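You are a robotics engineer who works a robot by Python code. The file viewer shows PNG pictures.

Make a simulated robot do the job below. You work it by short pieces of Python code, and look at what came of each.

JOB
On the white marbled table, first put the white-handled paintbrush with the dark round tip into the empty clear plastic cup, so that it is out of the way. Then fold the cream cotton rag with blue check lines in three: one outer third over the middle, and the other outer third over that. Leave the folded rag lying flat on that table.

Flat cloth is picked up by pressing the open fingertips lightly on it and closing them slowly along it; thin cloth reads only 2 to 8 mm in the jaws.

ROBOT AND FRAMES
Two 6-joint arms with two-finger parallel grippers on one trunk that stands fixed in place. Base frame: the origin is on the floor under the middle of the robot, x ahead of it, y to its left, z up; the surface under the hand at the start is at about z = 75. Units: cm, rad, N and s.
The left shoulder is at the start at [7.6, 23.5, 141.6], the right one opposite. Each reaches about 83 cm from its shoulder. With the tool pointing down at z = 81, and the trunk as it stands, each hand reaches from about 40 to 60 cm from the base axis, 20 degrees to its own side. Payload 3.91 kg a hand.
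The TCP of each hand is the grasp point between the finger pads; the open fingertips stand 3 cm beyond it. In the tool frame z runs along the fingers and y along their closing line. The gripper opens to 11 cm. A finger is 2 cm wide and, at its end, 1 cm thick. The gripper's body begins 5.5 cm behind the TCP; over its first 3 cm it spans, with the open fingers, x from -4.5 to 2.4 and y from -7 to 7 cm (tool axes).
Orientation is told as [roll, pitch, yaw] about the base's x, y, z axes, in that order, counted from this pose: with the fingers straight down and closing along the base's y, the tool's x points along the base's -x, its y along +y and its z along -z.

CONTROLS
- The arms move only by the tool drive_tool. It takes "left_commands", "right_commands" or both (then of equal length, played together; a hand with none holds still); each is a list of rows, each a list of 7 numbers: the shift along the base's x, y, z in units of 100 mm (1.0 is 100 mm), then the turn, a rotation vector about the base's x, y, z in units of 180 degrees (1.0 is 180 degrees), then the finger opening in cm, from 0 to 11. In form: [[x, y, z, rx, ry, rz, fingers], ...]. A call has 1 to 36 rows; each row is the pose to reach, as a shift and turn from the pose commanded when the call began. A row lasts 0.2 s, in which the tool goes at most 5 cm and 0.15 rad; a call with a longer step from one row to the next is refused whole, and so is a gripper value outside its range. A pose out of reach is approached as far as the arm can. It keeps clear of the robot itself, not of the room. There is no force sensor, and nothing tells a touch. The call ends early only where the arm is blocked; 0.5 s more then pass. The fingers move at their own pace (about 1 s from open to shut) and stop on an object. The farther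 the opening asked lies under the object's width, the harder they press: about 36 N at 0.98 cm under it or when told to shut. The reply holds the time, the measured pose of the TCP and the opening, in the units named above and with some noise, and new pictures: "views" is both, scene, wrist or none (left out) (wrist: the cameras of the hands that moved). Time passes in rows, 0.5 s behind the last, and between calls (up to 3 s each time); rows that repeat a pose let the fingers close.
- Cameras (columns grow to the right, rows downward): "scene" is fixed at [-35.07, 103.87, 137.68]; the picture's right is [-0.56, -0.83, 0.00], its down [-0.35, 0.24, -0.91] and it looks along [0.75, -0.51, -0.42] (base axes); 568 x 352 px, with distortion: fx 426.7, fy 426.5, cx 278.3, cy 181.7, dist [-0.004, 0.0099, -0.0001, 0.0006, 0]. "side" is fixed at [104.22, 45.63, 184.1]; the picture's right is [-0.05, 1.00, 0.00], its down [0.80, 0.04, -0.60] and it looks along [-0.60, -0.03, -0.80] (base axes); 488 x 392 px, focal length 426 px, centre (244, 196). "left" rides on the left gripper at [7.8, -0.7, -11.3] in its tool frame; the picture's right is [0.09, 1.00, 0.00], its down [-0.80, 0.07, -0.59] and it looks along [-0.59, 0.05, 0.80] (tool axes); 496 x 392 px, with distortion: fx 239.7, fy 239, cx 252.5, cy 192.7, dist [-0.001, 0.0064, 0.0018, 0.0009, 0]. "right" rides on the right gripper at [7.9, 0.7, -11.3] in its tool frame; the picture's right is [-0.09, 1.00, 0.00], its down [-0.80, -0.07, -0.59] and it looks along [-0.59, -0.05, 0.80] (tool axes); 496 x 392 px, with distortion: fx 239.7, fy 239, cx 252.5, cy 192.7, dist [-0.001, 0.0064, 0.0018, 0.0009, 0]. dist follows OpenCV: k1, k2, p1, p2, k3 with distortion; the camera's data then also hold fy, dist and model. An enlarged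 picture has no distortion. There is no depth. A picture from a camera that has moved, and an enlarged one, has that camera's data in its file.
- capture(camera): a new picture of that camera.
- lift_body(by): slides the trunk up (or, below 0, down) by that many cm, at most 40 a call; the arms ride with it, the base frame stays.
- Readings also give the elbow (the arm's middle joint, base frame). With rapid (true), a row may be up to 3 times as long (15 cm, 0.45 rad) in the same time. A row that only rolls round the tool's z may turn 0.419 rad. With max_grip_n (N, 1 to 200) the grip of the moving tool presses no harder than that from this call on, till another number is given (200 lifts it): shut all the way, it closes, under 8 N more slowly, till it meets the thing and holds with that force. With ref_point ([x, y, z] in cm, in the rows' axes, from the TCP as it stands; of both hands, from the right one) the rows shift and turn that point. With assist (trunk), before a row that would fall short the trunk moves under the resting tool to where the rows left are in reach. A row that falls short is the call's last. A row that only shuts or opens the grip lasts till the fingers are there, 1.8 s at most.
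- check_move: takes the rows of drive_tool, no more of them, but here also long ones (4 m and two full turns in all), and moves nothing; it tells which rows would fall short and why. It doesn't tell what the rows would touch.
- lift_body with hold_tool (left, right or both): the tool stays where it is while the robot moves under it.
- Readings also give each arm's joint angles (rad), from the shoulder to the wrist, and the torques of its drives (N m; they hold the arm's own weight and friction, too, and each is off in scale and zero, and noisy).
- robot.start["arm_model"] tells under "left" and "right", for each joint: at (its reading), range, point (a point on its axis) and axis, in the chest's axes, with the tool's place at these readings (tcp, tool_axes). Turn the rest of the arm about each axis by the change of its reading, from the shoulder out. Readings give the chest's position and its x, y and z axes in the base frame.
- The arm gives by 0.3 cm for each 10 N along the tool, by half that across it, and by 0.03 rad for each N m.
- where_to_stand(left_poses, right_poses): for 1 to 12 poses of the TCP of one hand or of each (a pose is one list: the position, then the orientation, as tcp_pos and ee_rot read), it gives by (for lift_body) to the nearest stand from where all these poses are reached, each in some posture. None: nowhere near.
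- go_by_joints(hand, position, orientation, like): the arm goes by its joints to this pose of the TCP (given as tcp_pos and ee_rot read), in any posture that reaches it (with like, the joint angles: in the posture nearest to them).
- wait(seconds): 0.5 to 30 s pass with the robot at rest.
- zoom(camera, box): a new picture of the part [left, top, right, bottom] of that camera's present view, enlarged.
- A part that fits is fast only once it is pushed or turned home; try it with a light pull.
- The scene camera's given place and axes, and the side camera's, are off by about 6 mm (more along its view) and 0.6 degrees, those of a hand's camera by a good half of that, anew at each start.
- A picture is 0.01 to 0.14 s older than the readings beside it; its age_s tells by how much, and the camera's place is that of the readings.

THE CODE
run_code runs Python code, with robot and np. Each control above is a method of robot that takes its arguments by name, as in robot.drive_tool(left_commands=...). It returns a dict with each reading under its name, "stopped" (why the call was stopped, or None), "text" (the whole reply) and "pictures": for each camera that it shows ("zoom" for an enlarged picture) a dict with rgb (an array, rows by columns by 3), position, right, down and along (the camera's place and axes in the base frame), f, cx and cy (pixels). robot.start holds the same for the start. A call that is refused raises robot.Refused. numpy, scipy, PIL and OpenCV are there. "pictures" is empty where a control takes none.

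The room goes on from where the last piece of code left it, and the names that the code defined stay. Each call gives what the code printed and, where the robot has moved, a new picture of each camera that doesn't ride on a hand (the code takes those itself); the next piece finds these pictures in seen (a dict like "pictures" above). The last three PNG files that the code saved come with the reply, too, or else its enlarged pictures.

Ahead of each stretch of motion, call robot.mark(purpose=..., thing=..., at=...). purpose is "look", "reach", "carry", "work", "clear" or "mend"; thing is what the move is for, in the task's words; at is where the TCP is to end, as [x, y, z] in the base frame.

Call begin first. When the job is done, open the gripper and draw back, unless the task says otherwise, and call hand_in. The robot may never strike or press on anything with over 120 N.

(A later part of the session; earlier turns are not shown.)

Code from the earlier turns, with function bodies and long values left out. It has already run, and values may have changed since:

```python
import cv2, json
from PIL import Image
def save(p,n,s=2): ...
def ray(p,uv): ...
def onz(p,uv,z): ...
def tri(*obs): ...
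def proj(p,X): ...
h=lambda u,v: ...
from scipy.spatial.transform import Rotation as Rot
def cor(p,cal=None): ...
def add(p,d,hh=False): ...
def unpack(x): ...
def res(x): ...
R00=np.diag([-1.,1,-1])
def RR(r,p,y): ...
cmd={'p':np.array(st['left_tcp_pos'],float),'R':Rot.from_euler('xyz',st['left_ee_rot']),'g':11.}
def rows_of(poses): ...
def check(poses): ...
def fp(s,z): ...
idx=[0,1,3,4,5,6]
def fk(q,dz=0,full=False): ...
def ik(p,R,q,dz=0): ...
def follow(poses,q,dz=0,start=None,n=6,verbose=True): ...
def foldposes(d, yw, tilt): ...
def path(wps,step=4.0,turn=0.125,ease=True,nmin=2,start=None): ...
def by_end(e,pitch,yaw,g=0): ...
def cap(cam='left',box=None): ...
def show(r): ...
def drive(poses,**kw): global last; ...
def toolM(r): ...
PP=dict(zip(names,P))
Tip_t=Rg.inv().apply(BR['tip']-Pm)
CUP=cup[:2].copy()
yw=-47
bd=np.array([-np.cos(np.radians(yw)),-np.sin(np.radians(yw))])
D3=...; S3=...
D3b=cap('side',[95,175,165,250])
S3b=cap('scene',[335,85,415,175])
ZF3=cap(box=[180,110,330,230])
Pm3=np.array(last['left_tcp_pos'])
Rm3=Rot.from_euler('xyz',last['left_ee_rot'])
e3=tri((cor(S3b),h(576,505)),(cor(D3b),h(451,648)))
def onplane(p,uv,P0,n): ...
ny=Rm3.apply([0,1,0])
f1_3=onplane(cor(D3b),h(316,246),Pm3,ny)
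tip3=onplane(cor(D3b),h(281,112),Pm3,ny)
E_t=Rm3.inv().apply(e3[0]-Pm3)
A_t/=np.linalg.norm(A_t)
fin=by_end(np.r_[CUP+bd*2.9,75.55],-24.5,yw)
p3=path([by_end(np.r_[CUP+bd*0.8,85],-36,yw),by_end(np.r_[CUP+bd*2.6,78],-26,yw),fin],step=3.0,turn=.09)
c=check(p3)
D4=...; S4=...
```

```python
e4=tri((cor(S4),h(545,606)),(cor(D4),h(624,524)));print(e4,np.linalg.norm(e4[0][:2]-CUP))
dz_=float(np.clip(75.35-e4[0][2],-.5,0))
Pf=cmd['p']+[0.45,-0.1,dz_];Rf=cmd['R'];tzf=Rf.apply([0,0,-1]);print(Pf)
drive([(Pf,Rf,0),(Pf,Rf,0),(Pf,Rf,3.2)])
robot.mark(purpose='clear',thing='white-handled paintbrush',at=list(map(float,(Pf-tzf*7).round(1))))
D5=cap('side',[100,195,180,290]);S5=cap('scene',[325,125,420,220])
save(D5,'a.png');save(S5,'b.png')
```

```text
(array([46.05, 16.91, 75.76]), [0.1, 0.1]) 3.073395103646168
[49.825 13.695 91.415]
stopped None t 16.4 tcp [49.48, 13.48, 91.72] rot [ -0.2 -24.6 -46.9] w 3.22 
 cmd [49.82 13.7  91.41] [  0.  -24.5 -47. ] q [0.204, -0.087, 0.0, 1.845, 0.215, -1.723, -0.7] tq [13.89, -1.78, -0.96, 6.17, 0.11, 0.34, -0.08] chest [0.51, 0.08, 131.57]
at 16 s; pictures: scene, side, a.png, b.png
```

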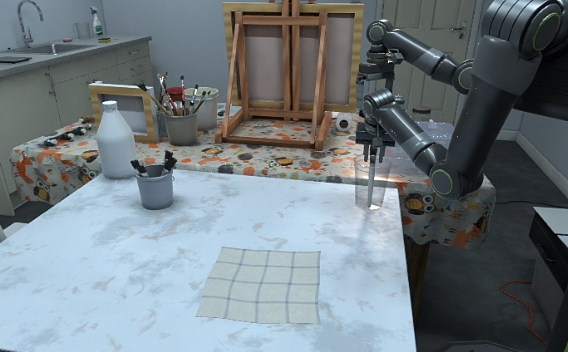

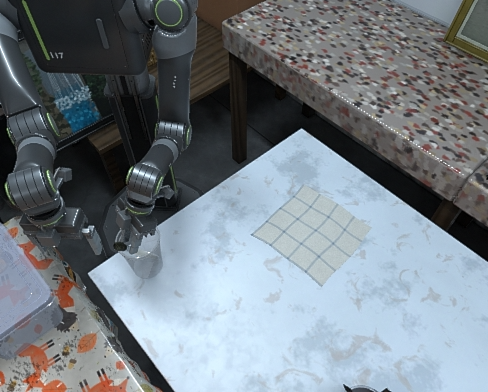

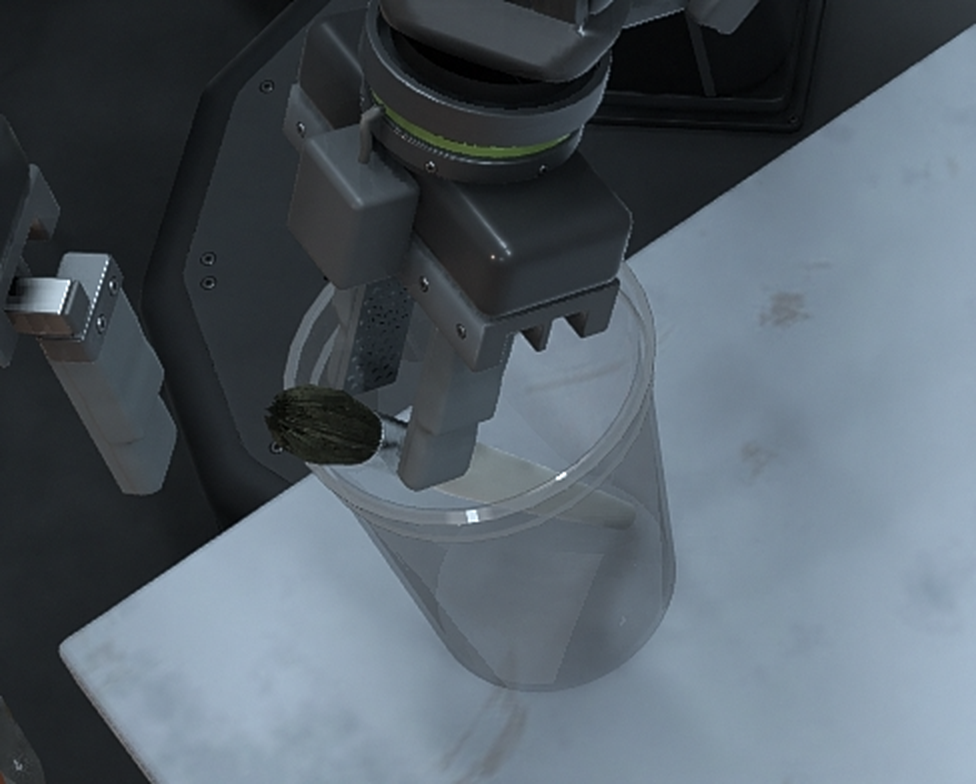

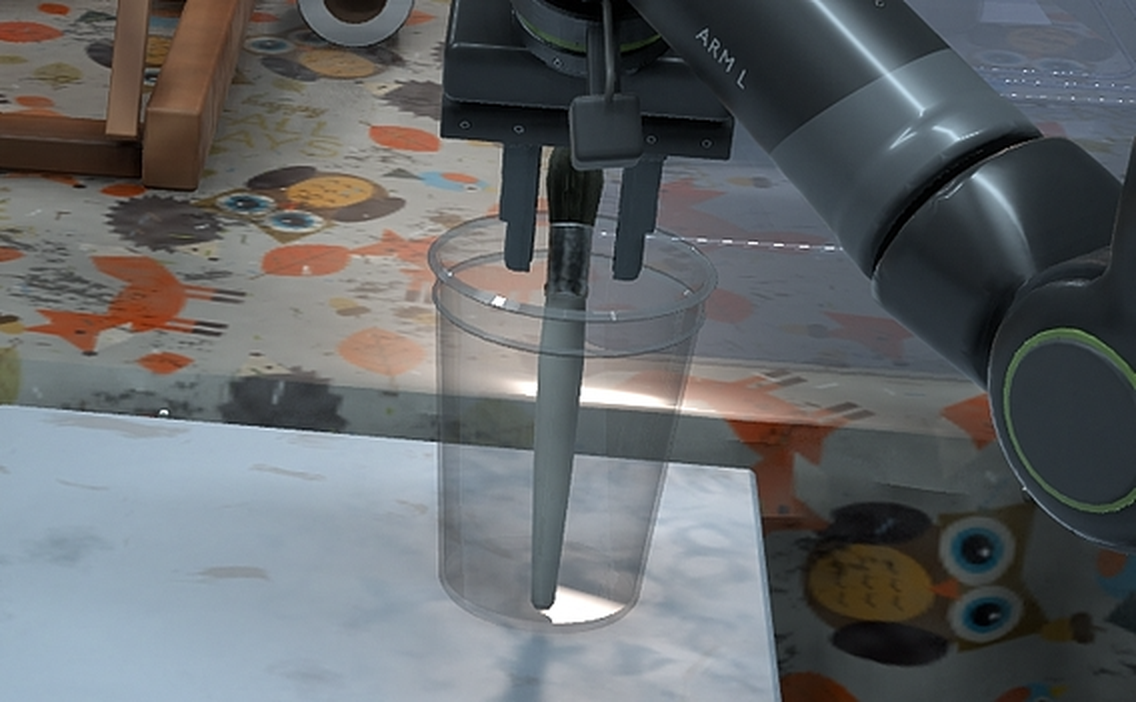

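```python
v=(PP['D']+PP['C']-PP['A']-PP['B']);v/=np.linalg.norm(v);u=np.array([-v[1],v[0]]);yv=np.degrees(np.arctan2(v[1],v[0]))
cen=np.mean([PP[k] for k in 'ABCD'],0);print(cen,v,u,yv)
def W(s_,t_,z): return np.r_[cen+v*s_+u*t_,z]
def ST(X): return np.array([(X[:2]-cen)@v,(X[:2]-cen)@u,X[2]])
def rect(p,z=75.2,half=18,ppc=25,grid=True,c0=(0,0)):
    q=cor(p);n=int(2*half*ppc);a=(np.arange(n)+.5)/ppc-half
    S,T=np.meshgrid(a+c0[0],-a+c0[1])
    X=np.stack([cen[0]+v[0]*S+u[0]*T,cen[1]+v[1]*S+u[1]*T,np.full_like(S,z)],-1).reshape(-1,3)
    uv=proj(q,X);im=cv2.remap(p['rgb'],uv[0].reshape(n,n).astype('f'),uv[1].reshape(n,n).astype('f'),cv2.INTER_CUBIC)
    im=np.clip(im.astype(float)*1.25,0,255).astype('uint8')
    if grid:
        for k in range(-40,41,2):
            x=int((k-c0[0]+half)*ppc);y=int((half-k+c0[1])*ppc)
            cv2.line(im,(x,0),(x,8),(255,0,0));cv2.putText(im,str(k),(x-8,22),0,.4,(255,0,0))
            cv2.line(im,(0,y),(8,y),(255,0,0));cv2.putText(im,str(k),(10,y+4),0,.4,(255,0,0))
            for j in range(-40,41,2):
                cv2.circle(im,(x,int((half-j+c0[1])*ppc)),1,(255,60,0),-1)
    return im
SB=[240,172,380,298];CB=[180,225,340,335]
D6=cap('side',SB);S6=cap('scene',CB)
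Image.fromarray(rect(D6)).save('a.png');Image.fromarray(rect(S6)).save('b.png')
save(cap('scene',[190,285,330,335]),'c.png')
```

```text
[33.925 62.147] [ 0.781 -0.624] [0.624 0.781] -38.64408095802139
at 16 s; pictures: a.png, b.png, c.png
```

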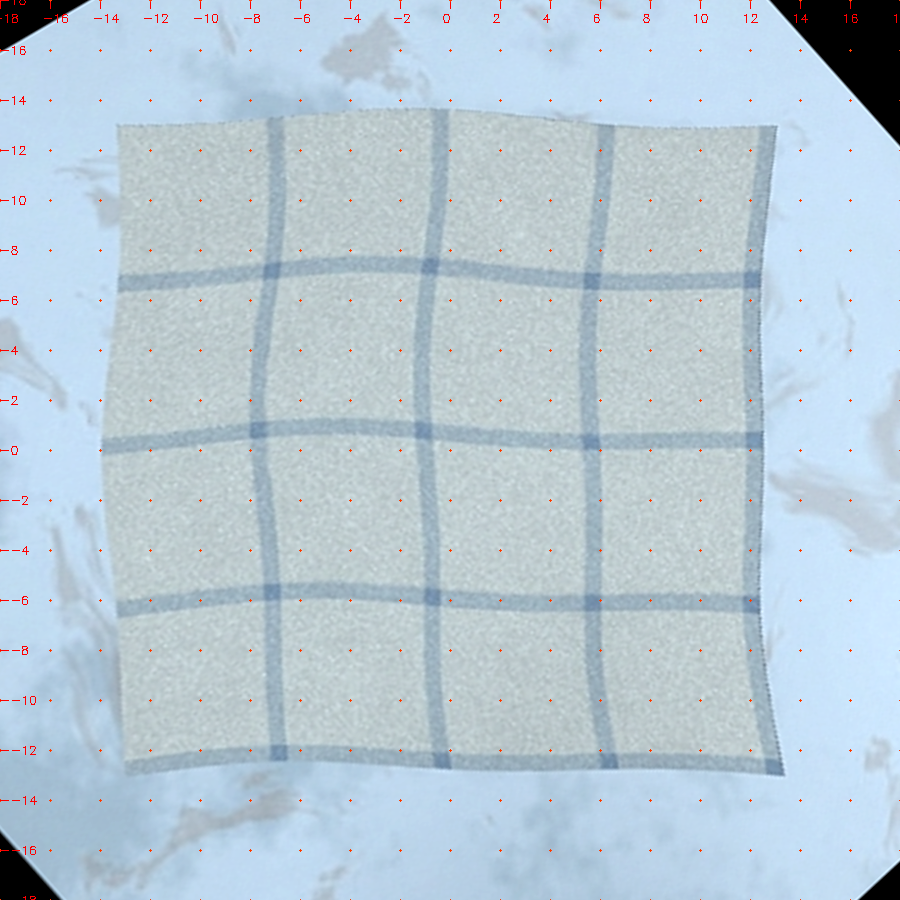

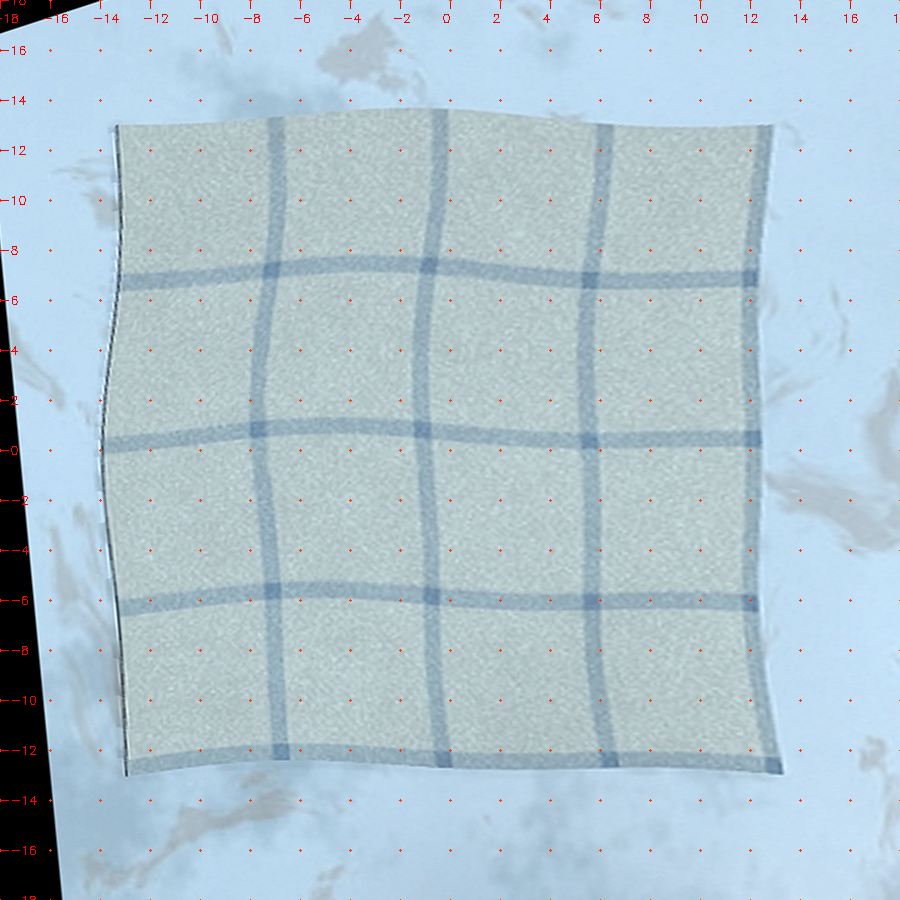

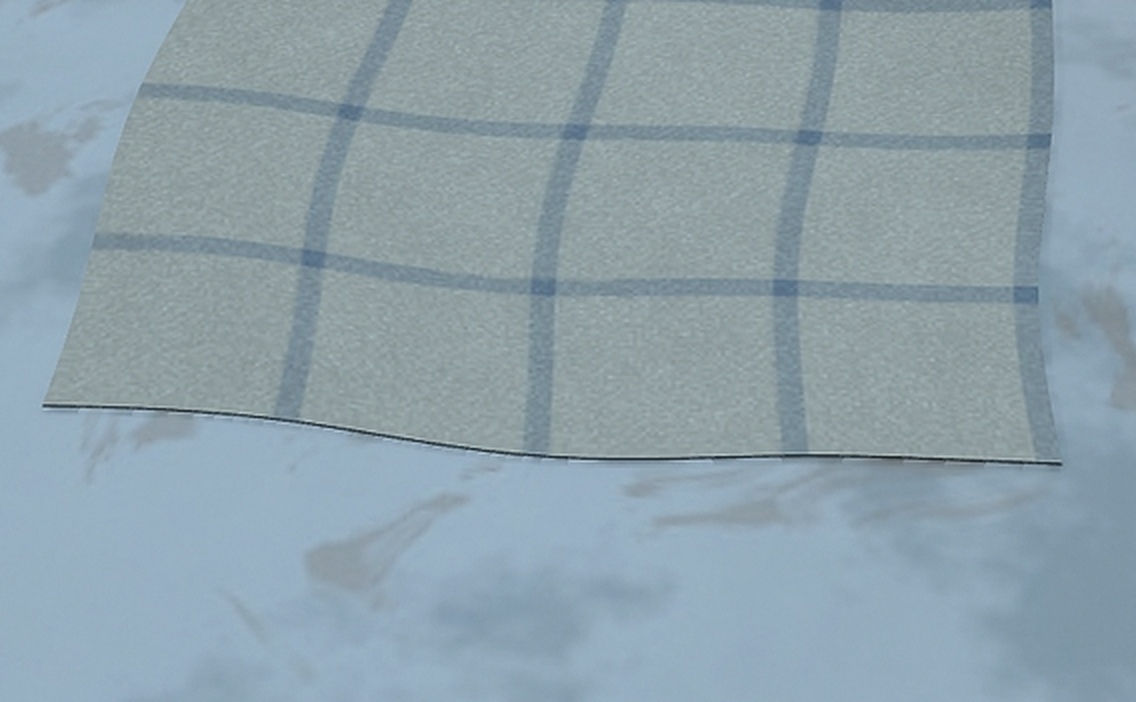

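```python
YW=yv+90
u3=np.r_[u,0];v3=np.r_[v,0]
def tipp(s_,t_,z,tilt=0,g=0,dyaw=0):
    """pose from the fingertip centre; tilt>0 leans the hand's body toward +s"""
    R=Rot.from_rotvec(u3*np.radians(tilt))*RR(0,0,YW+dyaw)
    return (W(s_,t_,z)-R.apply([0,0,-3]),R,g)
print(tipp(0,0,75,30)[1].apply([0,0,1])@v3)
Pr=cmd['p']-tzf*6
pre=tipp(11.0,0.3,77.8,0,3.5)
pa=path([(Pr,cmd['R'],3.2),(np.array([45,27,98.5]),RR(0,-15,-22),3.5),(np.array([43.2,48,88.5]),RR(0,-2,35),3.5),pre],turn=.135)
q,w=follow(pa,np.array(last['left_joint angles'])[idx],-10,n=1)
c=check(pa)
if 'short' not in c['text']:
    robot.mark(purpose='clear',thing='white-handled paintbrush',at=list(map(float,pa[1][0].round(1))))
    drive(pa[:2])
    robot.mark(purpose='reach',thing='cream cotton rag, first outer third',at=list(map(float,tipp(11,.3,75)[0].round(1))))
    drive(pa[2:])
    L7=cap();save(L7,'a.png');Image.fromarray(rect(L7,half=8,ppc=50,c0=(10,0))).save('b.png')
```

```text
0.5
[49.3 14.  93.5] [ 0.23 -0.06  1.87  0.24 -1.77 -0.67] margin 0.23 jump 0.05 elbow [18. 21. 98.]
[48.1 15.5 96.9] [ 0.25 -0.01  1.99  0.3  -1.89 -0.61] margin 0.12 jump 0.12 elbow [19. 23. 98.]
[46.8 18.9 97.8] [ 0.23  0.09  2.06  0.35 -1.95 -0.49] margin 0.06 jump 0.12 elbow [18. 26. 98.]
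[46.  21.9 98.2] [ 0.22  0.17  2.09  0.38 -1.98 -0.35] margin 0.02 jump 0.14 elbow [18. 29. 98.]
[45.4 24.8 98.4] [ 0.22  0.25  2.1   0.41 -2.01 -0.21] margin -0.00 jump 0.14 elbow [18. 32. 99.]
[44.9 27.7 98.5] [ 0.21  0.35  2.09  0.48 -2.01 -0.06] margin 0.00 jump 0.15 elbow [ 18.  35. 100.]
[44.6 30.6 98.1] [ 0.2   0.44  2.07  0.55 -1.98  0.08] margin 0.03 jump 0.14 elbow [ 17.  38. 101.]
[44.3 33.3 97.4] [ 0.18  0.52  2.03  0.6  -1.94  0.2 ] margin 0.07 jump 0.12 elbow [ 16.  41. 102.]
[44.1 35.9 96.3] [ 0.16  0.58  1.97  0.64 -1.9   0.31] margin 0.11 jump 0.11 elbow [ 15.  43. 103.]
[43.9 38.5 94.9] [ 0.14  0.63  1.9   0.66 -1.85  0.4 ] margin 0.16 jump 0.09 elbow [ 15.  44. 104.]
[43.7 41.  93.3] [ 0.12  0.67  1.82  0.68 -1.8   0.48] margin 0.21 jump 0.08 elbow [ 14.  45. 105.]
[43.5 43.7 91.5] [ 0.11  0.7   1.73  0.7  -1.74  0.55] margin 0.27 jump 0.10 elbow [ 14.  46. 105.]
[43.3 46.6 89.5] [ 0.11  0.73  1.62  0.71 -1.67  0.61] margin 0.33 jump 0.11 elbow [ 14.  47. 106.]
[43.1 49.7 87.2] [ 0.12  0.74  1.48  0.72 -1.6   0.65] margin 0.41 jump 0.14 elbow [ 14.  47. 106.]
[42.9 52.4 84.4] [ 0.14  0.74  1.32  0.73 -1.51  0.65] margin 0.50 jump 0.16 elbow [ 14.  47. 106.]
[42.8 54.6 81.8] [ 0.16  0.74  1.17  0.73 -1.43  0.64] margin 0.58 jump 0.15 elbow [ 15.  47. 106.]
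[42.7 55.5 80.8] [ 0.18  0.73  1.1   0.74 -1.39  0.63] margin 0.61 jump 0.07 elbow [ 16.  47. 106.]
every row is in reach
stopped None t 17.3 tcp [47.79, 15.43, 97.06] rot [ -0.2 -24.6 -47. ] w 3.22 
 cmd [48.14 15.49 96.86] [  0.  -24.5 -47. ] q [0.234, -0.024, 0.0, 2.019, 0.291, -1.911, -0.616] tq [14.85, -0.84, -0.98, 5.71, 0.23, 0.32, -0.04] chest [0.53, 0.09, 131.57]
stopped None t 20.9 tcp [42.3, 55.38, 80.95] rot [ 0.1  0.2 51.2] w 3.44 
 cmd [42.7  55.51 80.8 ] [ 0.   0.  51.4] q [0.147, 0.744, 0.0, 1.161, 0.747, -1.408, 0.654] tq [13.03, 14.4, -0.91, 5.11, -0.04, -0.05, -0.06] chest [0.56, 0.34, 131.55]
at 21 s; pictures: scene, side, a.png, b.png
```

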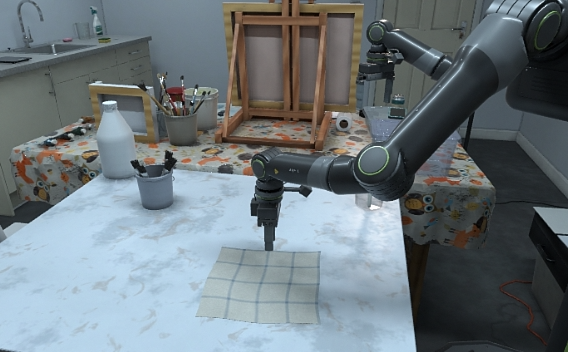

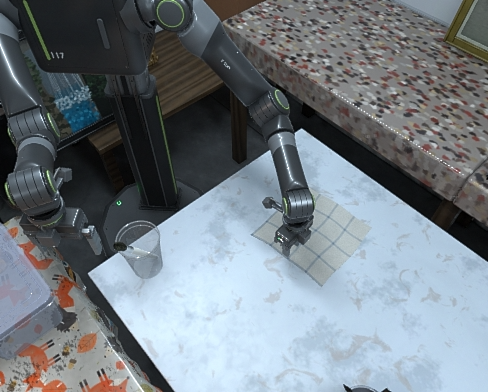

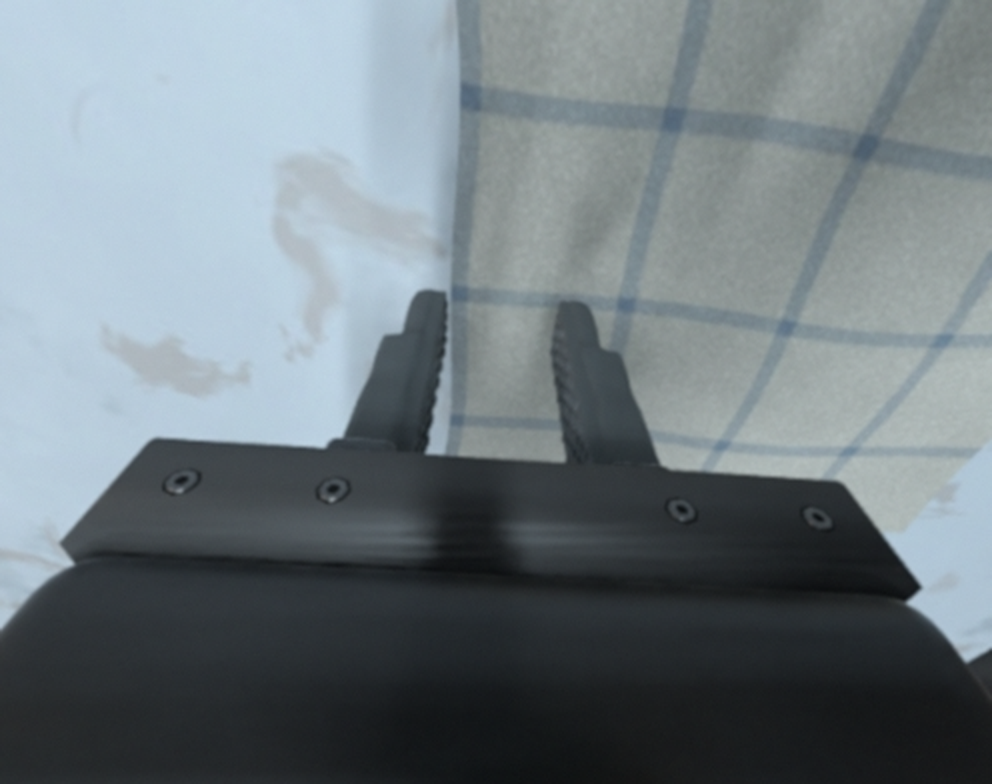

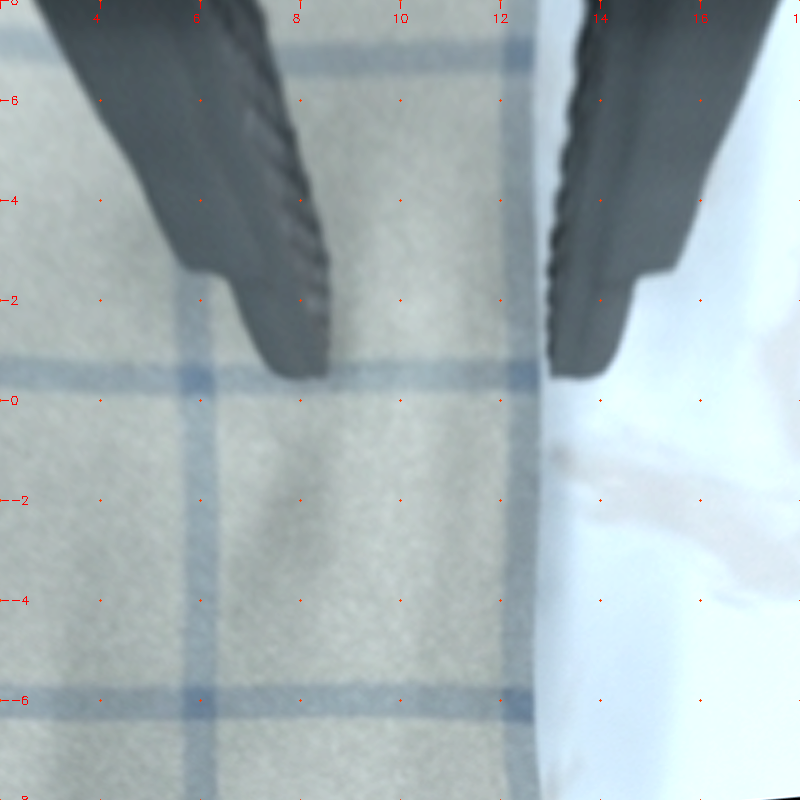

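```python
def tipm(r=None):
    r=r or last;return ST(np.array(r['left_tcp_pos'])+toolM(r)@[0,0,3]).round(2)
robot.mark(purpose='reach',thing='cream cotton rag, first outer third',at=list(map(float,tipp(10.95,.65,74.75)[0].round(1))))
drive([tipp(10.95,.6,76.2,0,3.5),tipp(10.95,.65,75.2,0,3.5),tipp(10.95,.65,74.75,0,3.5)])
print(tipm())
Z8=cap(box=[180,110,330,230]);save(Z8,'a.png')
S8=cap('scene',[235,220,305,270]);save(S8,'b.png')
```

```text
stopped None t 22.0 tcp [42.79, 55.64, 78.11] rot [ 0.   0.1 51.2] w 3.44 
 cmd [42.88 55.82 77.75] [ 0.   0.  51.4] q [0.19, 0.7, 0.0, 1.019, 0.714, -1.33, 0.586] tq [11.05, 12.67, -1.12, 4.4, -0.05, -0.06, -0.01] chest [0.51, 0.17, 131.52]
[10.99  0.45 75.11]
at 22 s; pictures: scene, side, a.png, b.png
```

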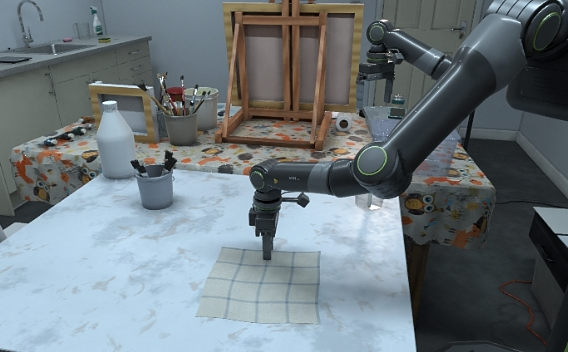

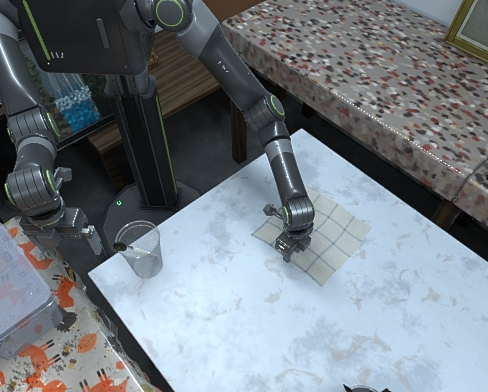

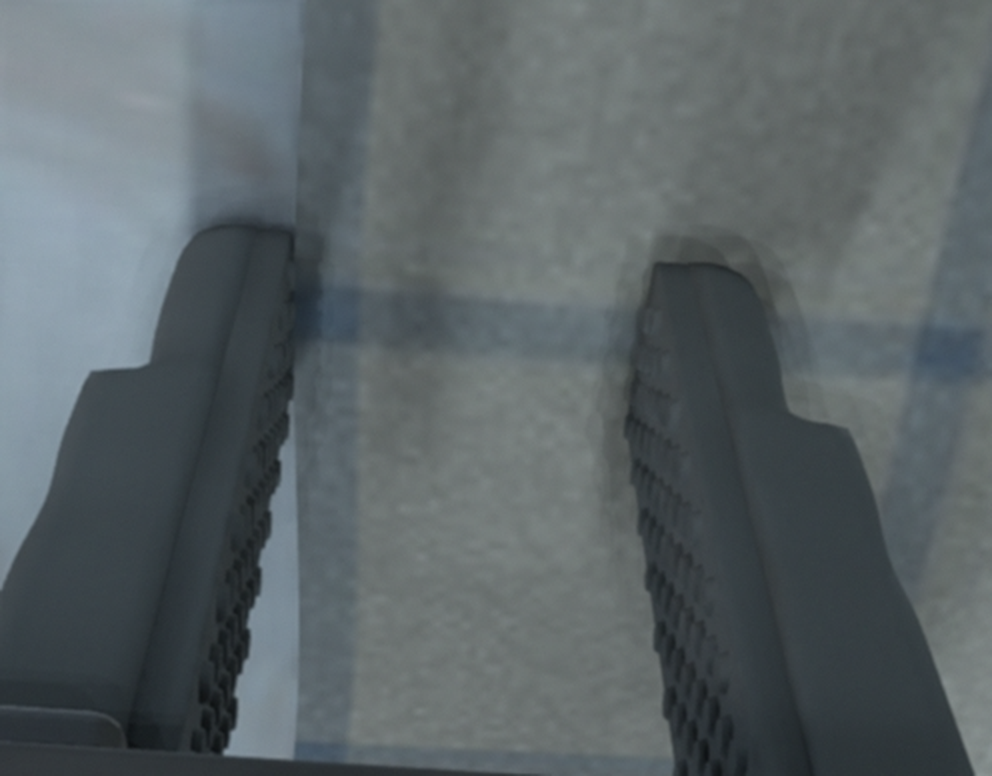

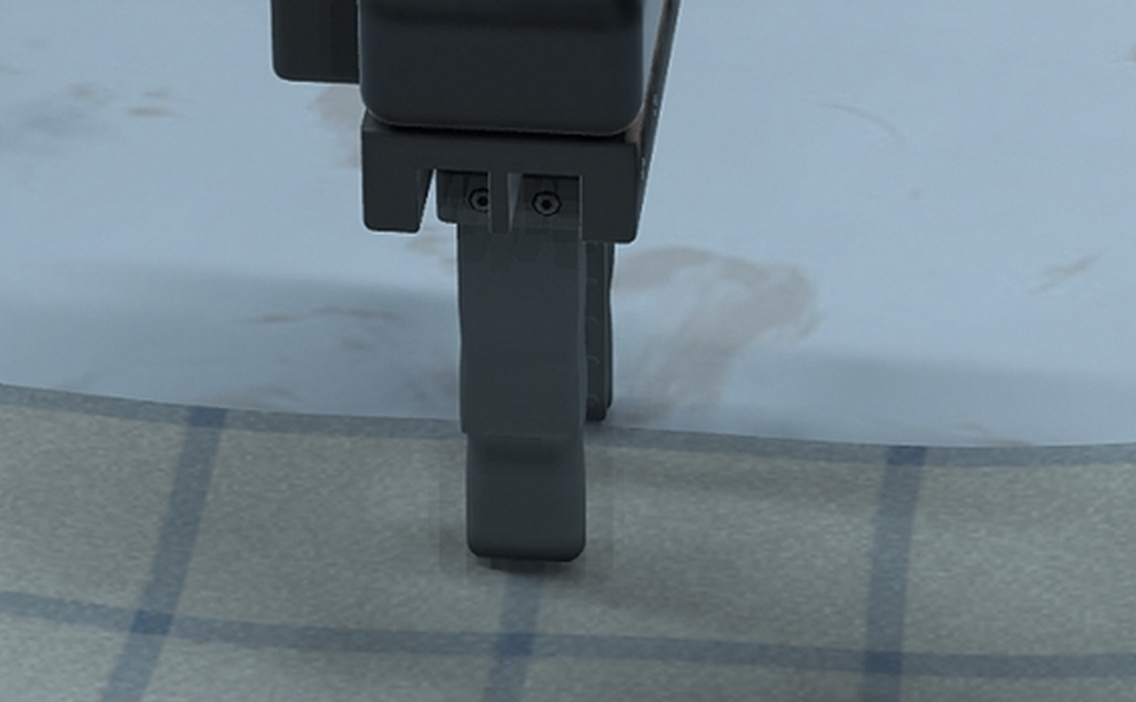

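```python
robot.mark(purpose='work',thing='cream cotton rag, pinch the first edge',at=list(map(float,tipp(9.7,.65,74.72)[0].round(1))))
gs=[3.1,2.7,2.3,1.9,1.5,1.1,0.7,0.3,0,0]
sh=[0,0.1,.28,.46,.64,.82,1.0,1.15,1.25,1.25]
drive([tipp(10.95-a,.65,74.72,1.0,g) for a,g in zip(sh,gs)])
print(tipm())
Z9=cap(box=[150,80,360,240]);save(Z9,'a.png')
S9=cap('scene',CB);save(S9,'b.png');D9=cap('side',SB);save(D9,'c.png')
```

```text
stopped None t 29.0 tcp [42.0, 56.36, 78.15] rot [ 1.1 -0.1 51.1] w 0.01 
 cmd [41.95 56.56 77.72] [ 1.   0.  51.4] q [0.178, 0.71, 0.0, 1.021, 0.709, -1.33, 0.581] tq [7.84, 11.9, -0.81, 3.06, -0.16, -0.19, -0.07] chest [0.5, 0.13, 131.52]
[ 9.86  0.53 75.15]
at 29 s; pictures: scene, side, a.png, b.png, c.png
```

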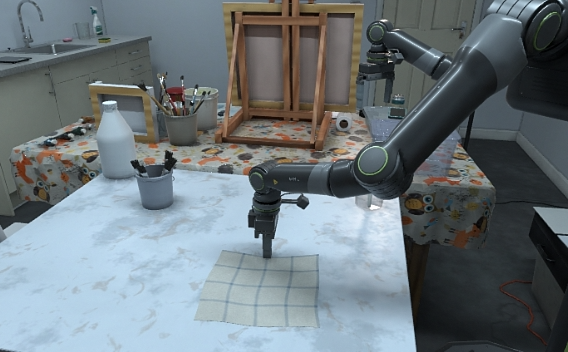

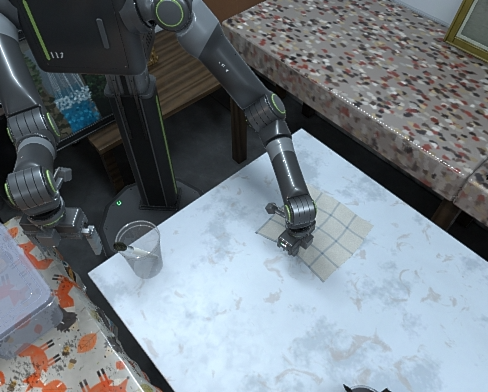

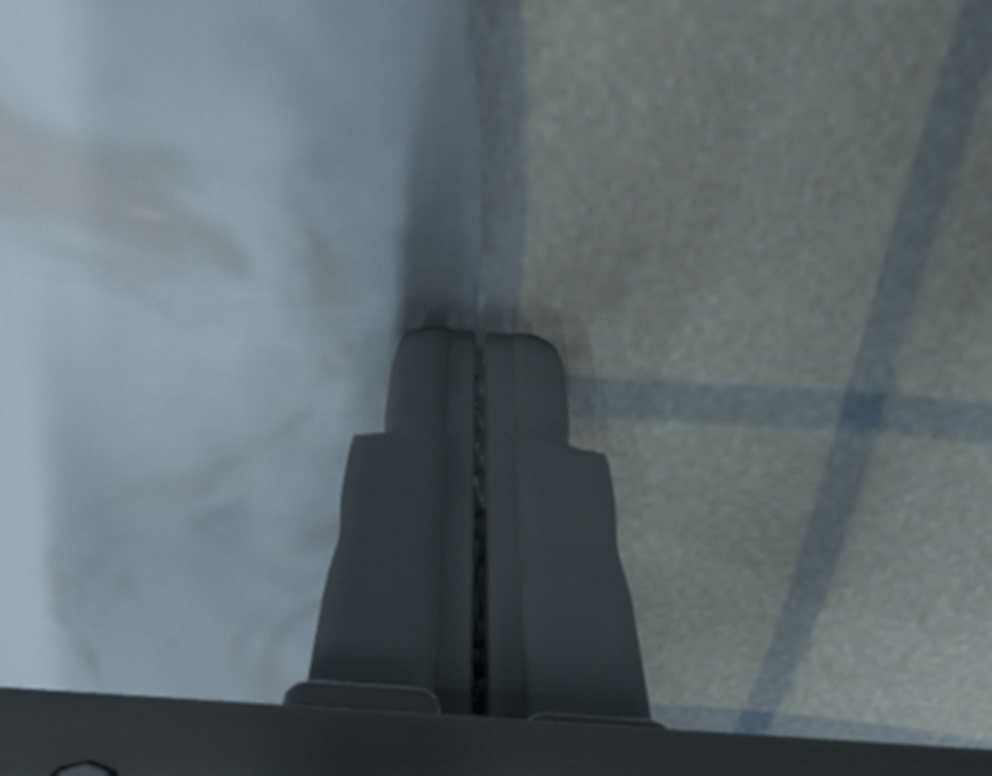

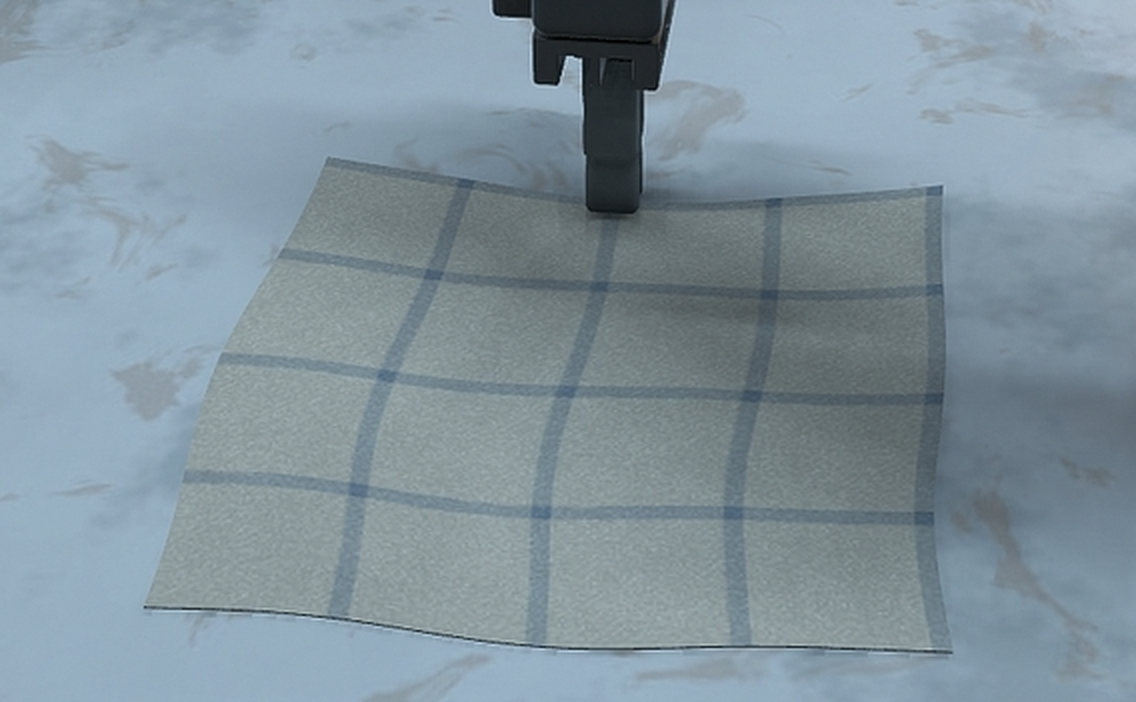

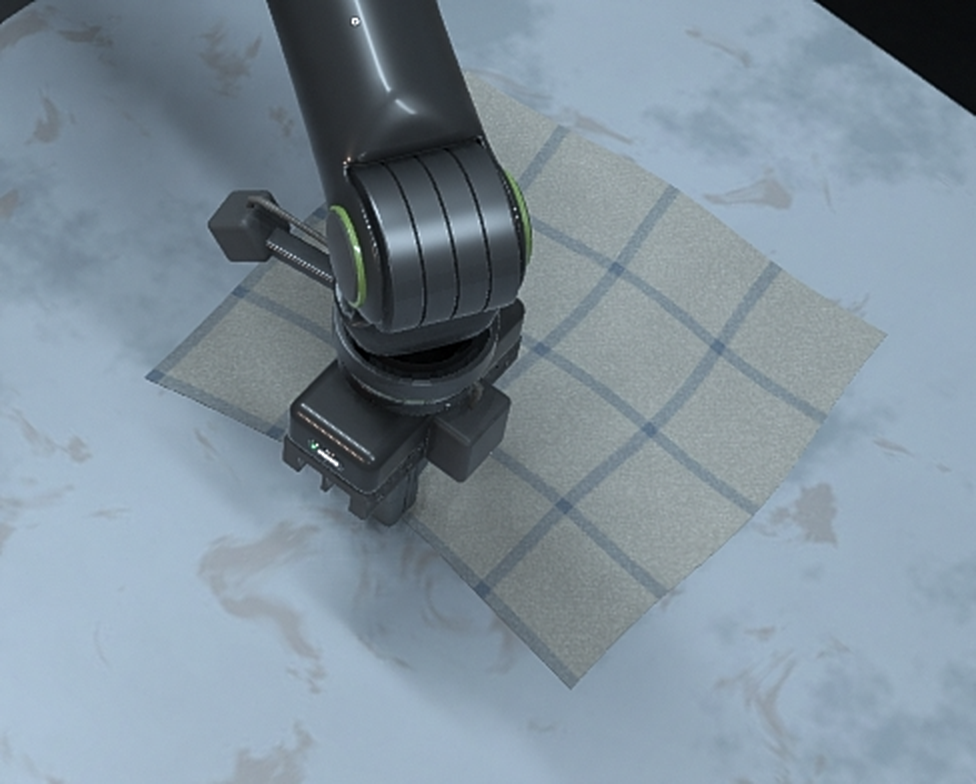

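```python
Image.fromarray(rect(D9)).save('a.png');Image.fromarray(rect(S9)).save('b.png')
L9=cap();Image.fromarray(rect(L9)).save('c.png')
```

```text
at 29 s; pictures: a.png, b.png, c.png
```

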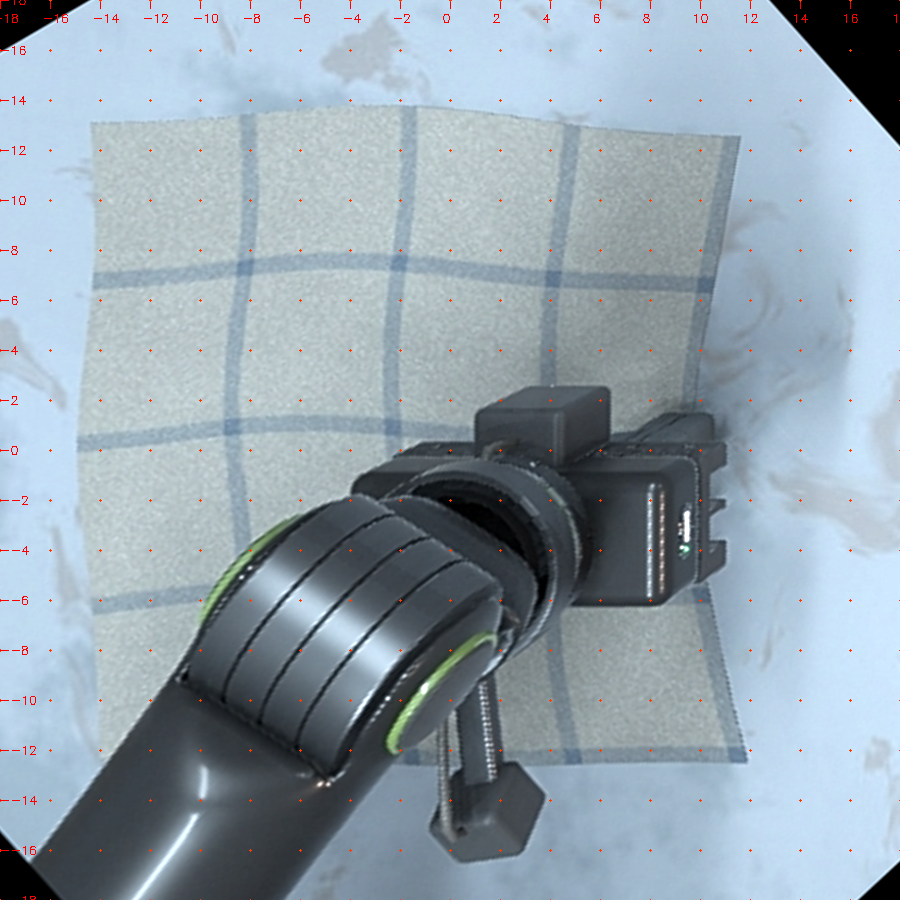

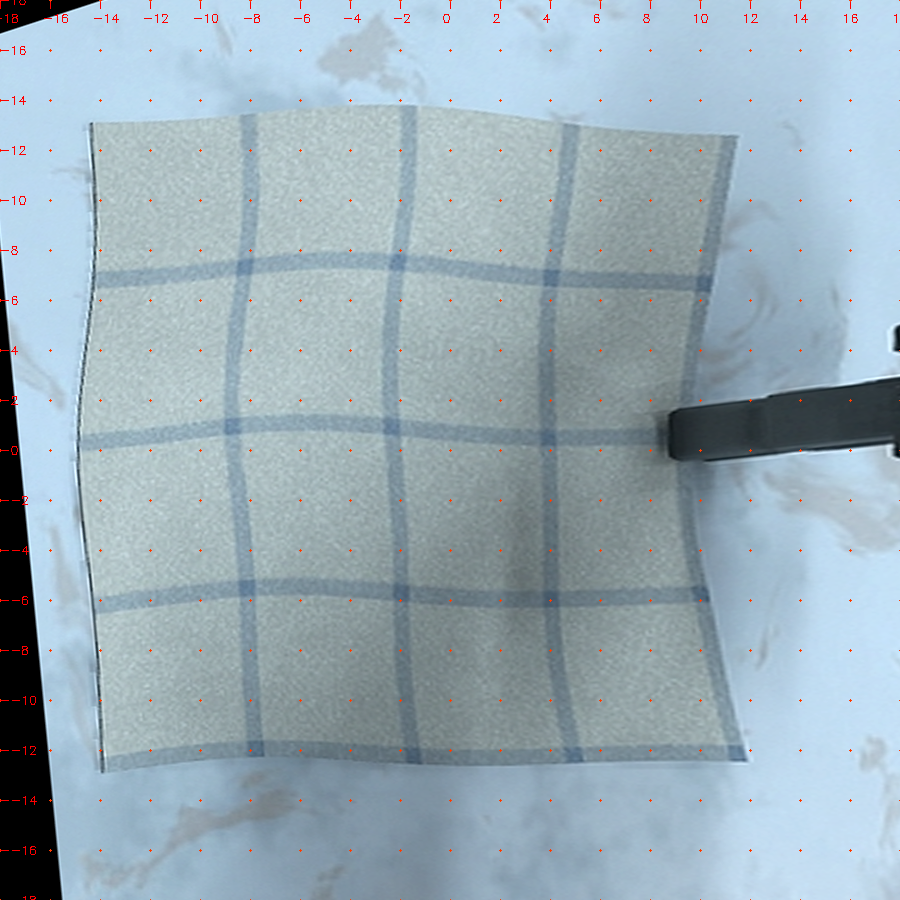

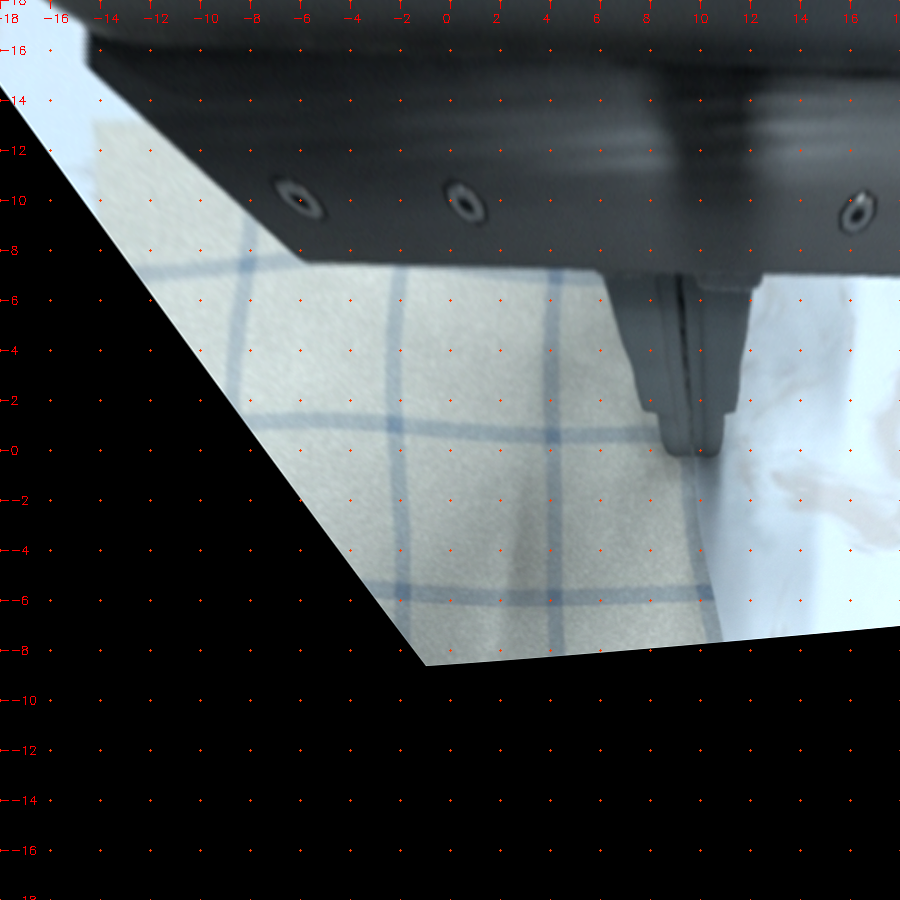

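```python
ZE=cap(box=[170,0,350,160]);ZE2=cap('scene',[190,300,330,335])
def rect2(p,s0,s1,t0,t1,ppc=100,z=75.15):
    q=cor(p);S,T=np.meshgrid(np.arange(s0,s1,1/ppc),np.arange(t0,t1,1/ppc))
    X=np.stack([cen[0]+v[0]*S+u[0]*T,cen[1]+v[1]*S+u[1]*T,np.full_like(S,z)],-1).reshape(-1,3)
    uv=proj(q,X);return cv2.remap(p['rgb'],uv[0].reshape(S.shape).astype('f'),uv[1].reshape(S.shape).astype('f'),cv2.INTER_CUBIC),S,T
from scipy.ndimage import gaussian_filter,gaussian_filter1d
outs=[]
for p,box in[(cap('scene',[215,238,325,275]),(8.5,12.8,-12.2,12.2)),(ZE2,(-15.6,-13.4,-12.5,12.8))]:
    im,S,T=rect2(p,*box,ppc=40)
    outs.append(cv2.resize(np.transpose(im,(1,0,2)),(1000,450),interpolation=cv2.INTER_CUBIC))
Image.fromarray(np.vstack(outs)).save('a.png');save(ZE,'b.png')
```

```text
at 29 s; pictures: a.png, b.png
```

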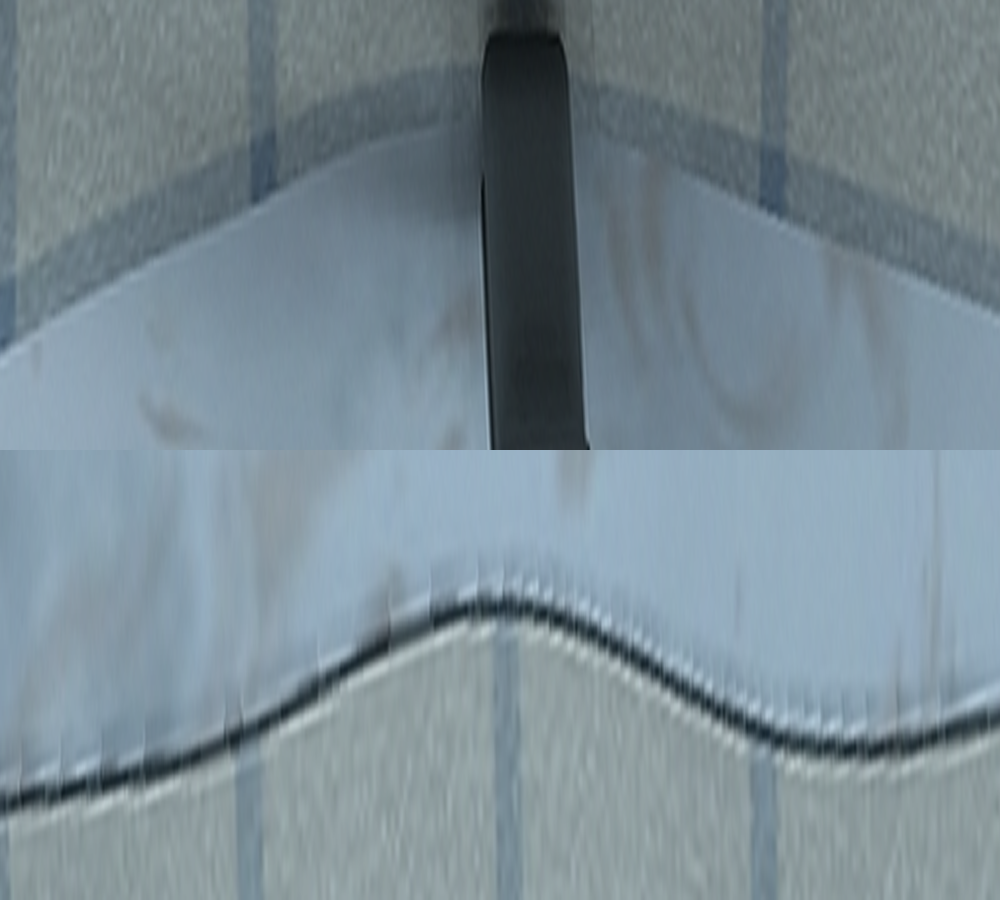

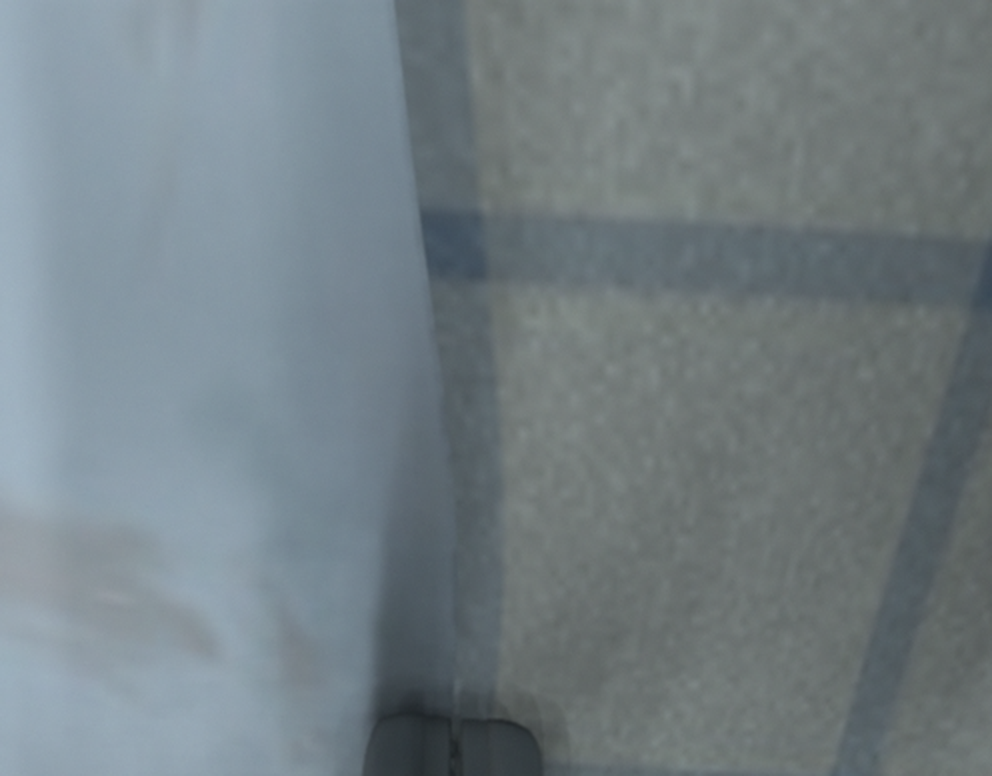

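```python
robot.mark(purpose='mend',thing='cream cotton rag, pinch the first edge again',at=list(map(float,tipp(8.2,.5,74.7)[0].round(1))))
drive([tipp(9.6,.62,75.9,0.5,0),tipp(8.9,.55,76.6,0,2.5),tipp(8.3,.5,76.3,0,5.0)])
print(tipm())
L10=cap();Image.fromarray(rect(L10,half=8,ppc=50,c0=(8,0))).save('a.png')
S10=cap('scene',CB);Image.fromarray(rect(S10)).save('b.png')
```

```text
stopped None t 30.2 tcp [40.41, 57.25, 79.38] rot [-0.1  0.1 51.4] w 5.02 
 cmd [40.72 57.35 79.3 ] [ 0.   0.  51.4] q [0.113, 0.761, 0.0, 1.105, 0.78, -1.339, 0.599] tq [10.81, 14.9, -0.77, 4.96, 0.06, -0.07, 0.03] chest [0.47, 0.42, 131.58]
[ 8.13  0.22 76.38]
at 30 s; pictures: scene, side, a.png, b.png
```

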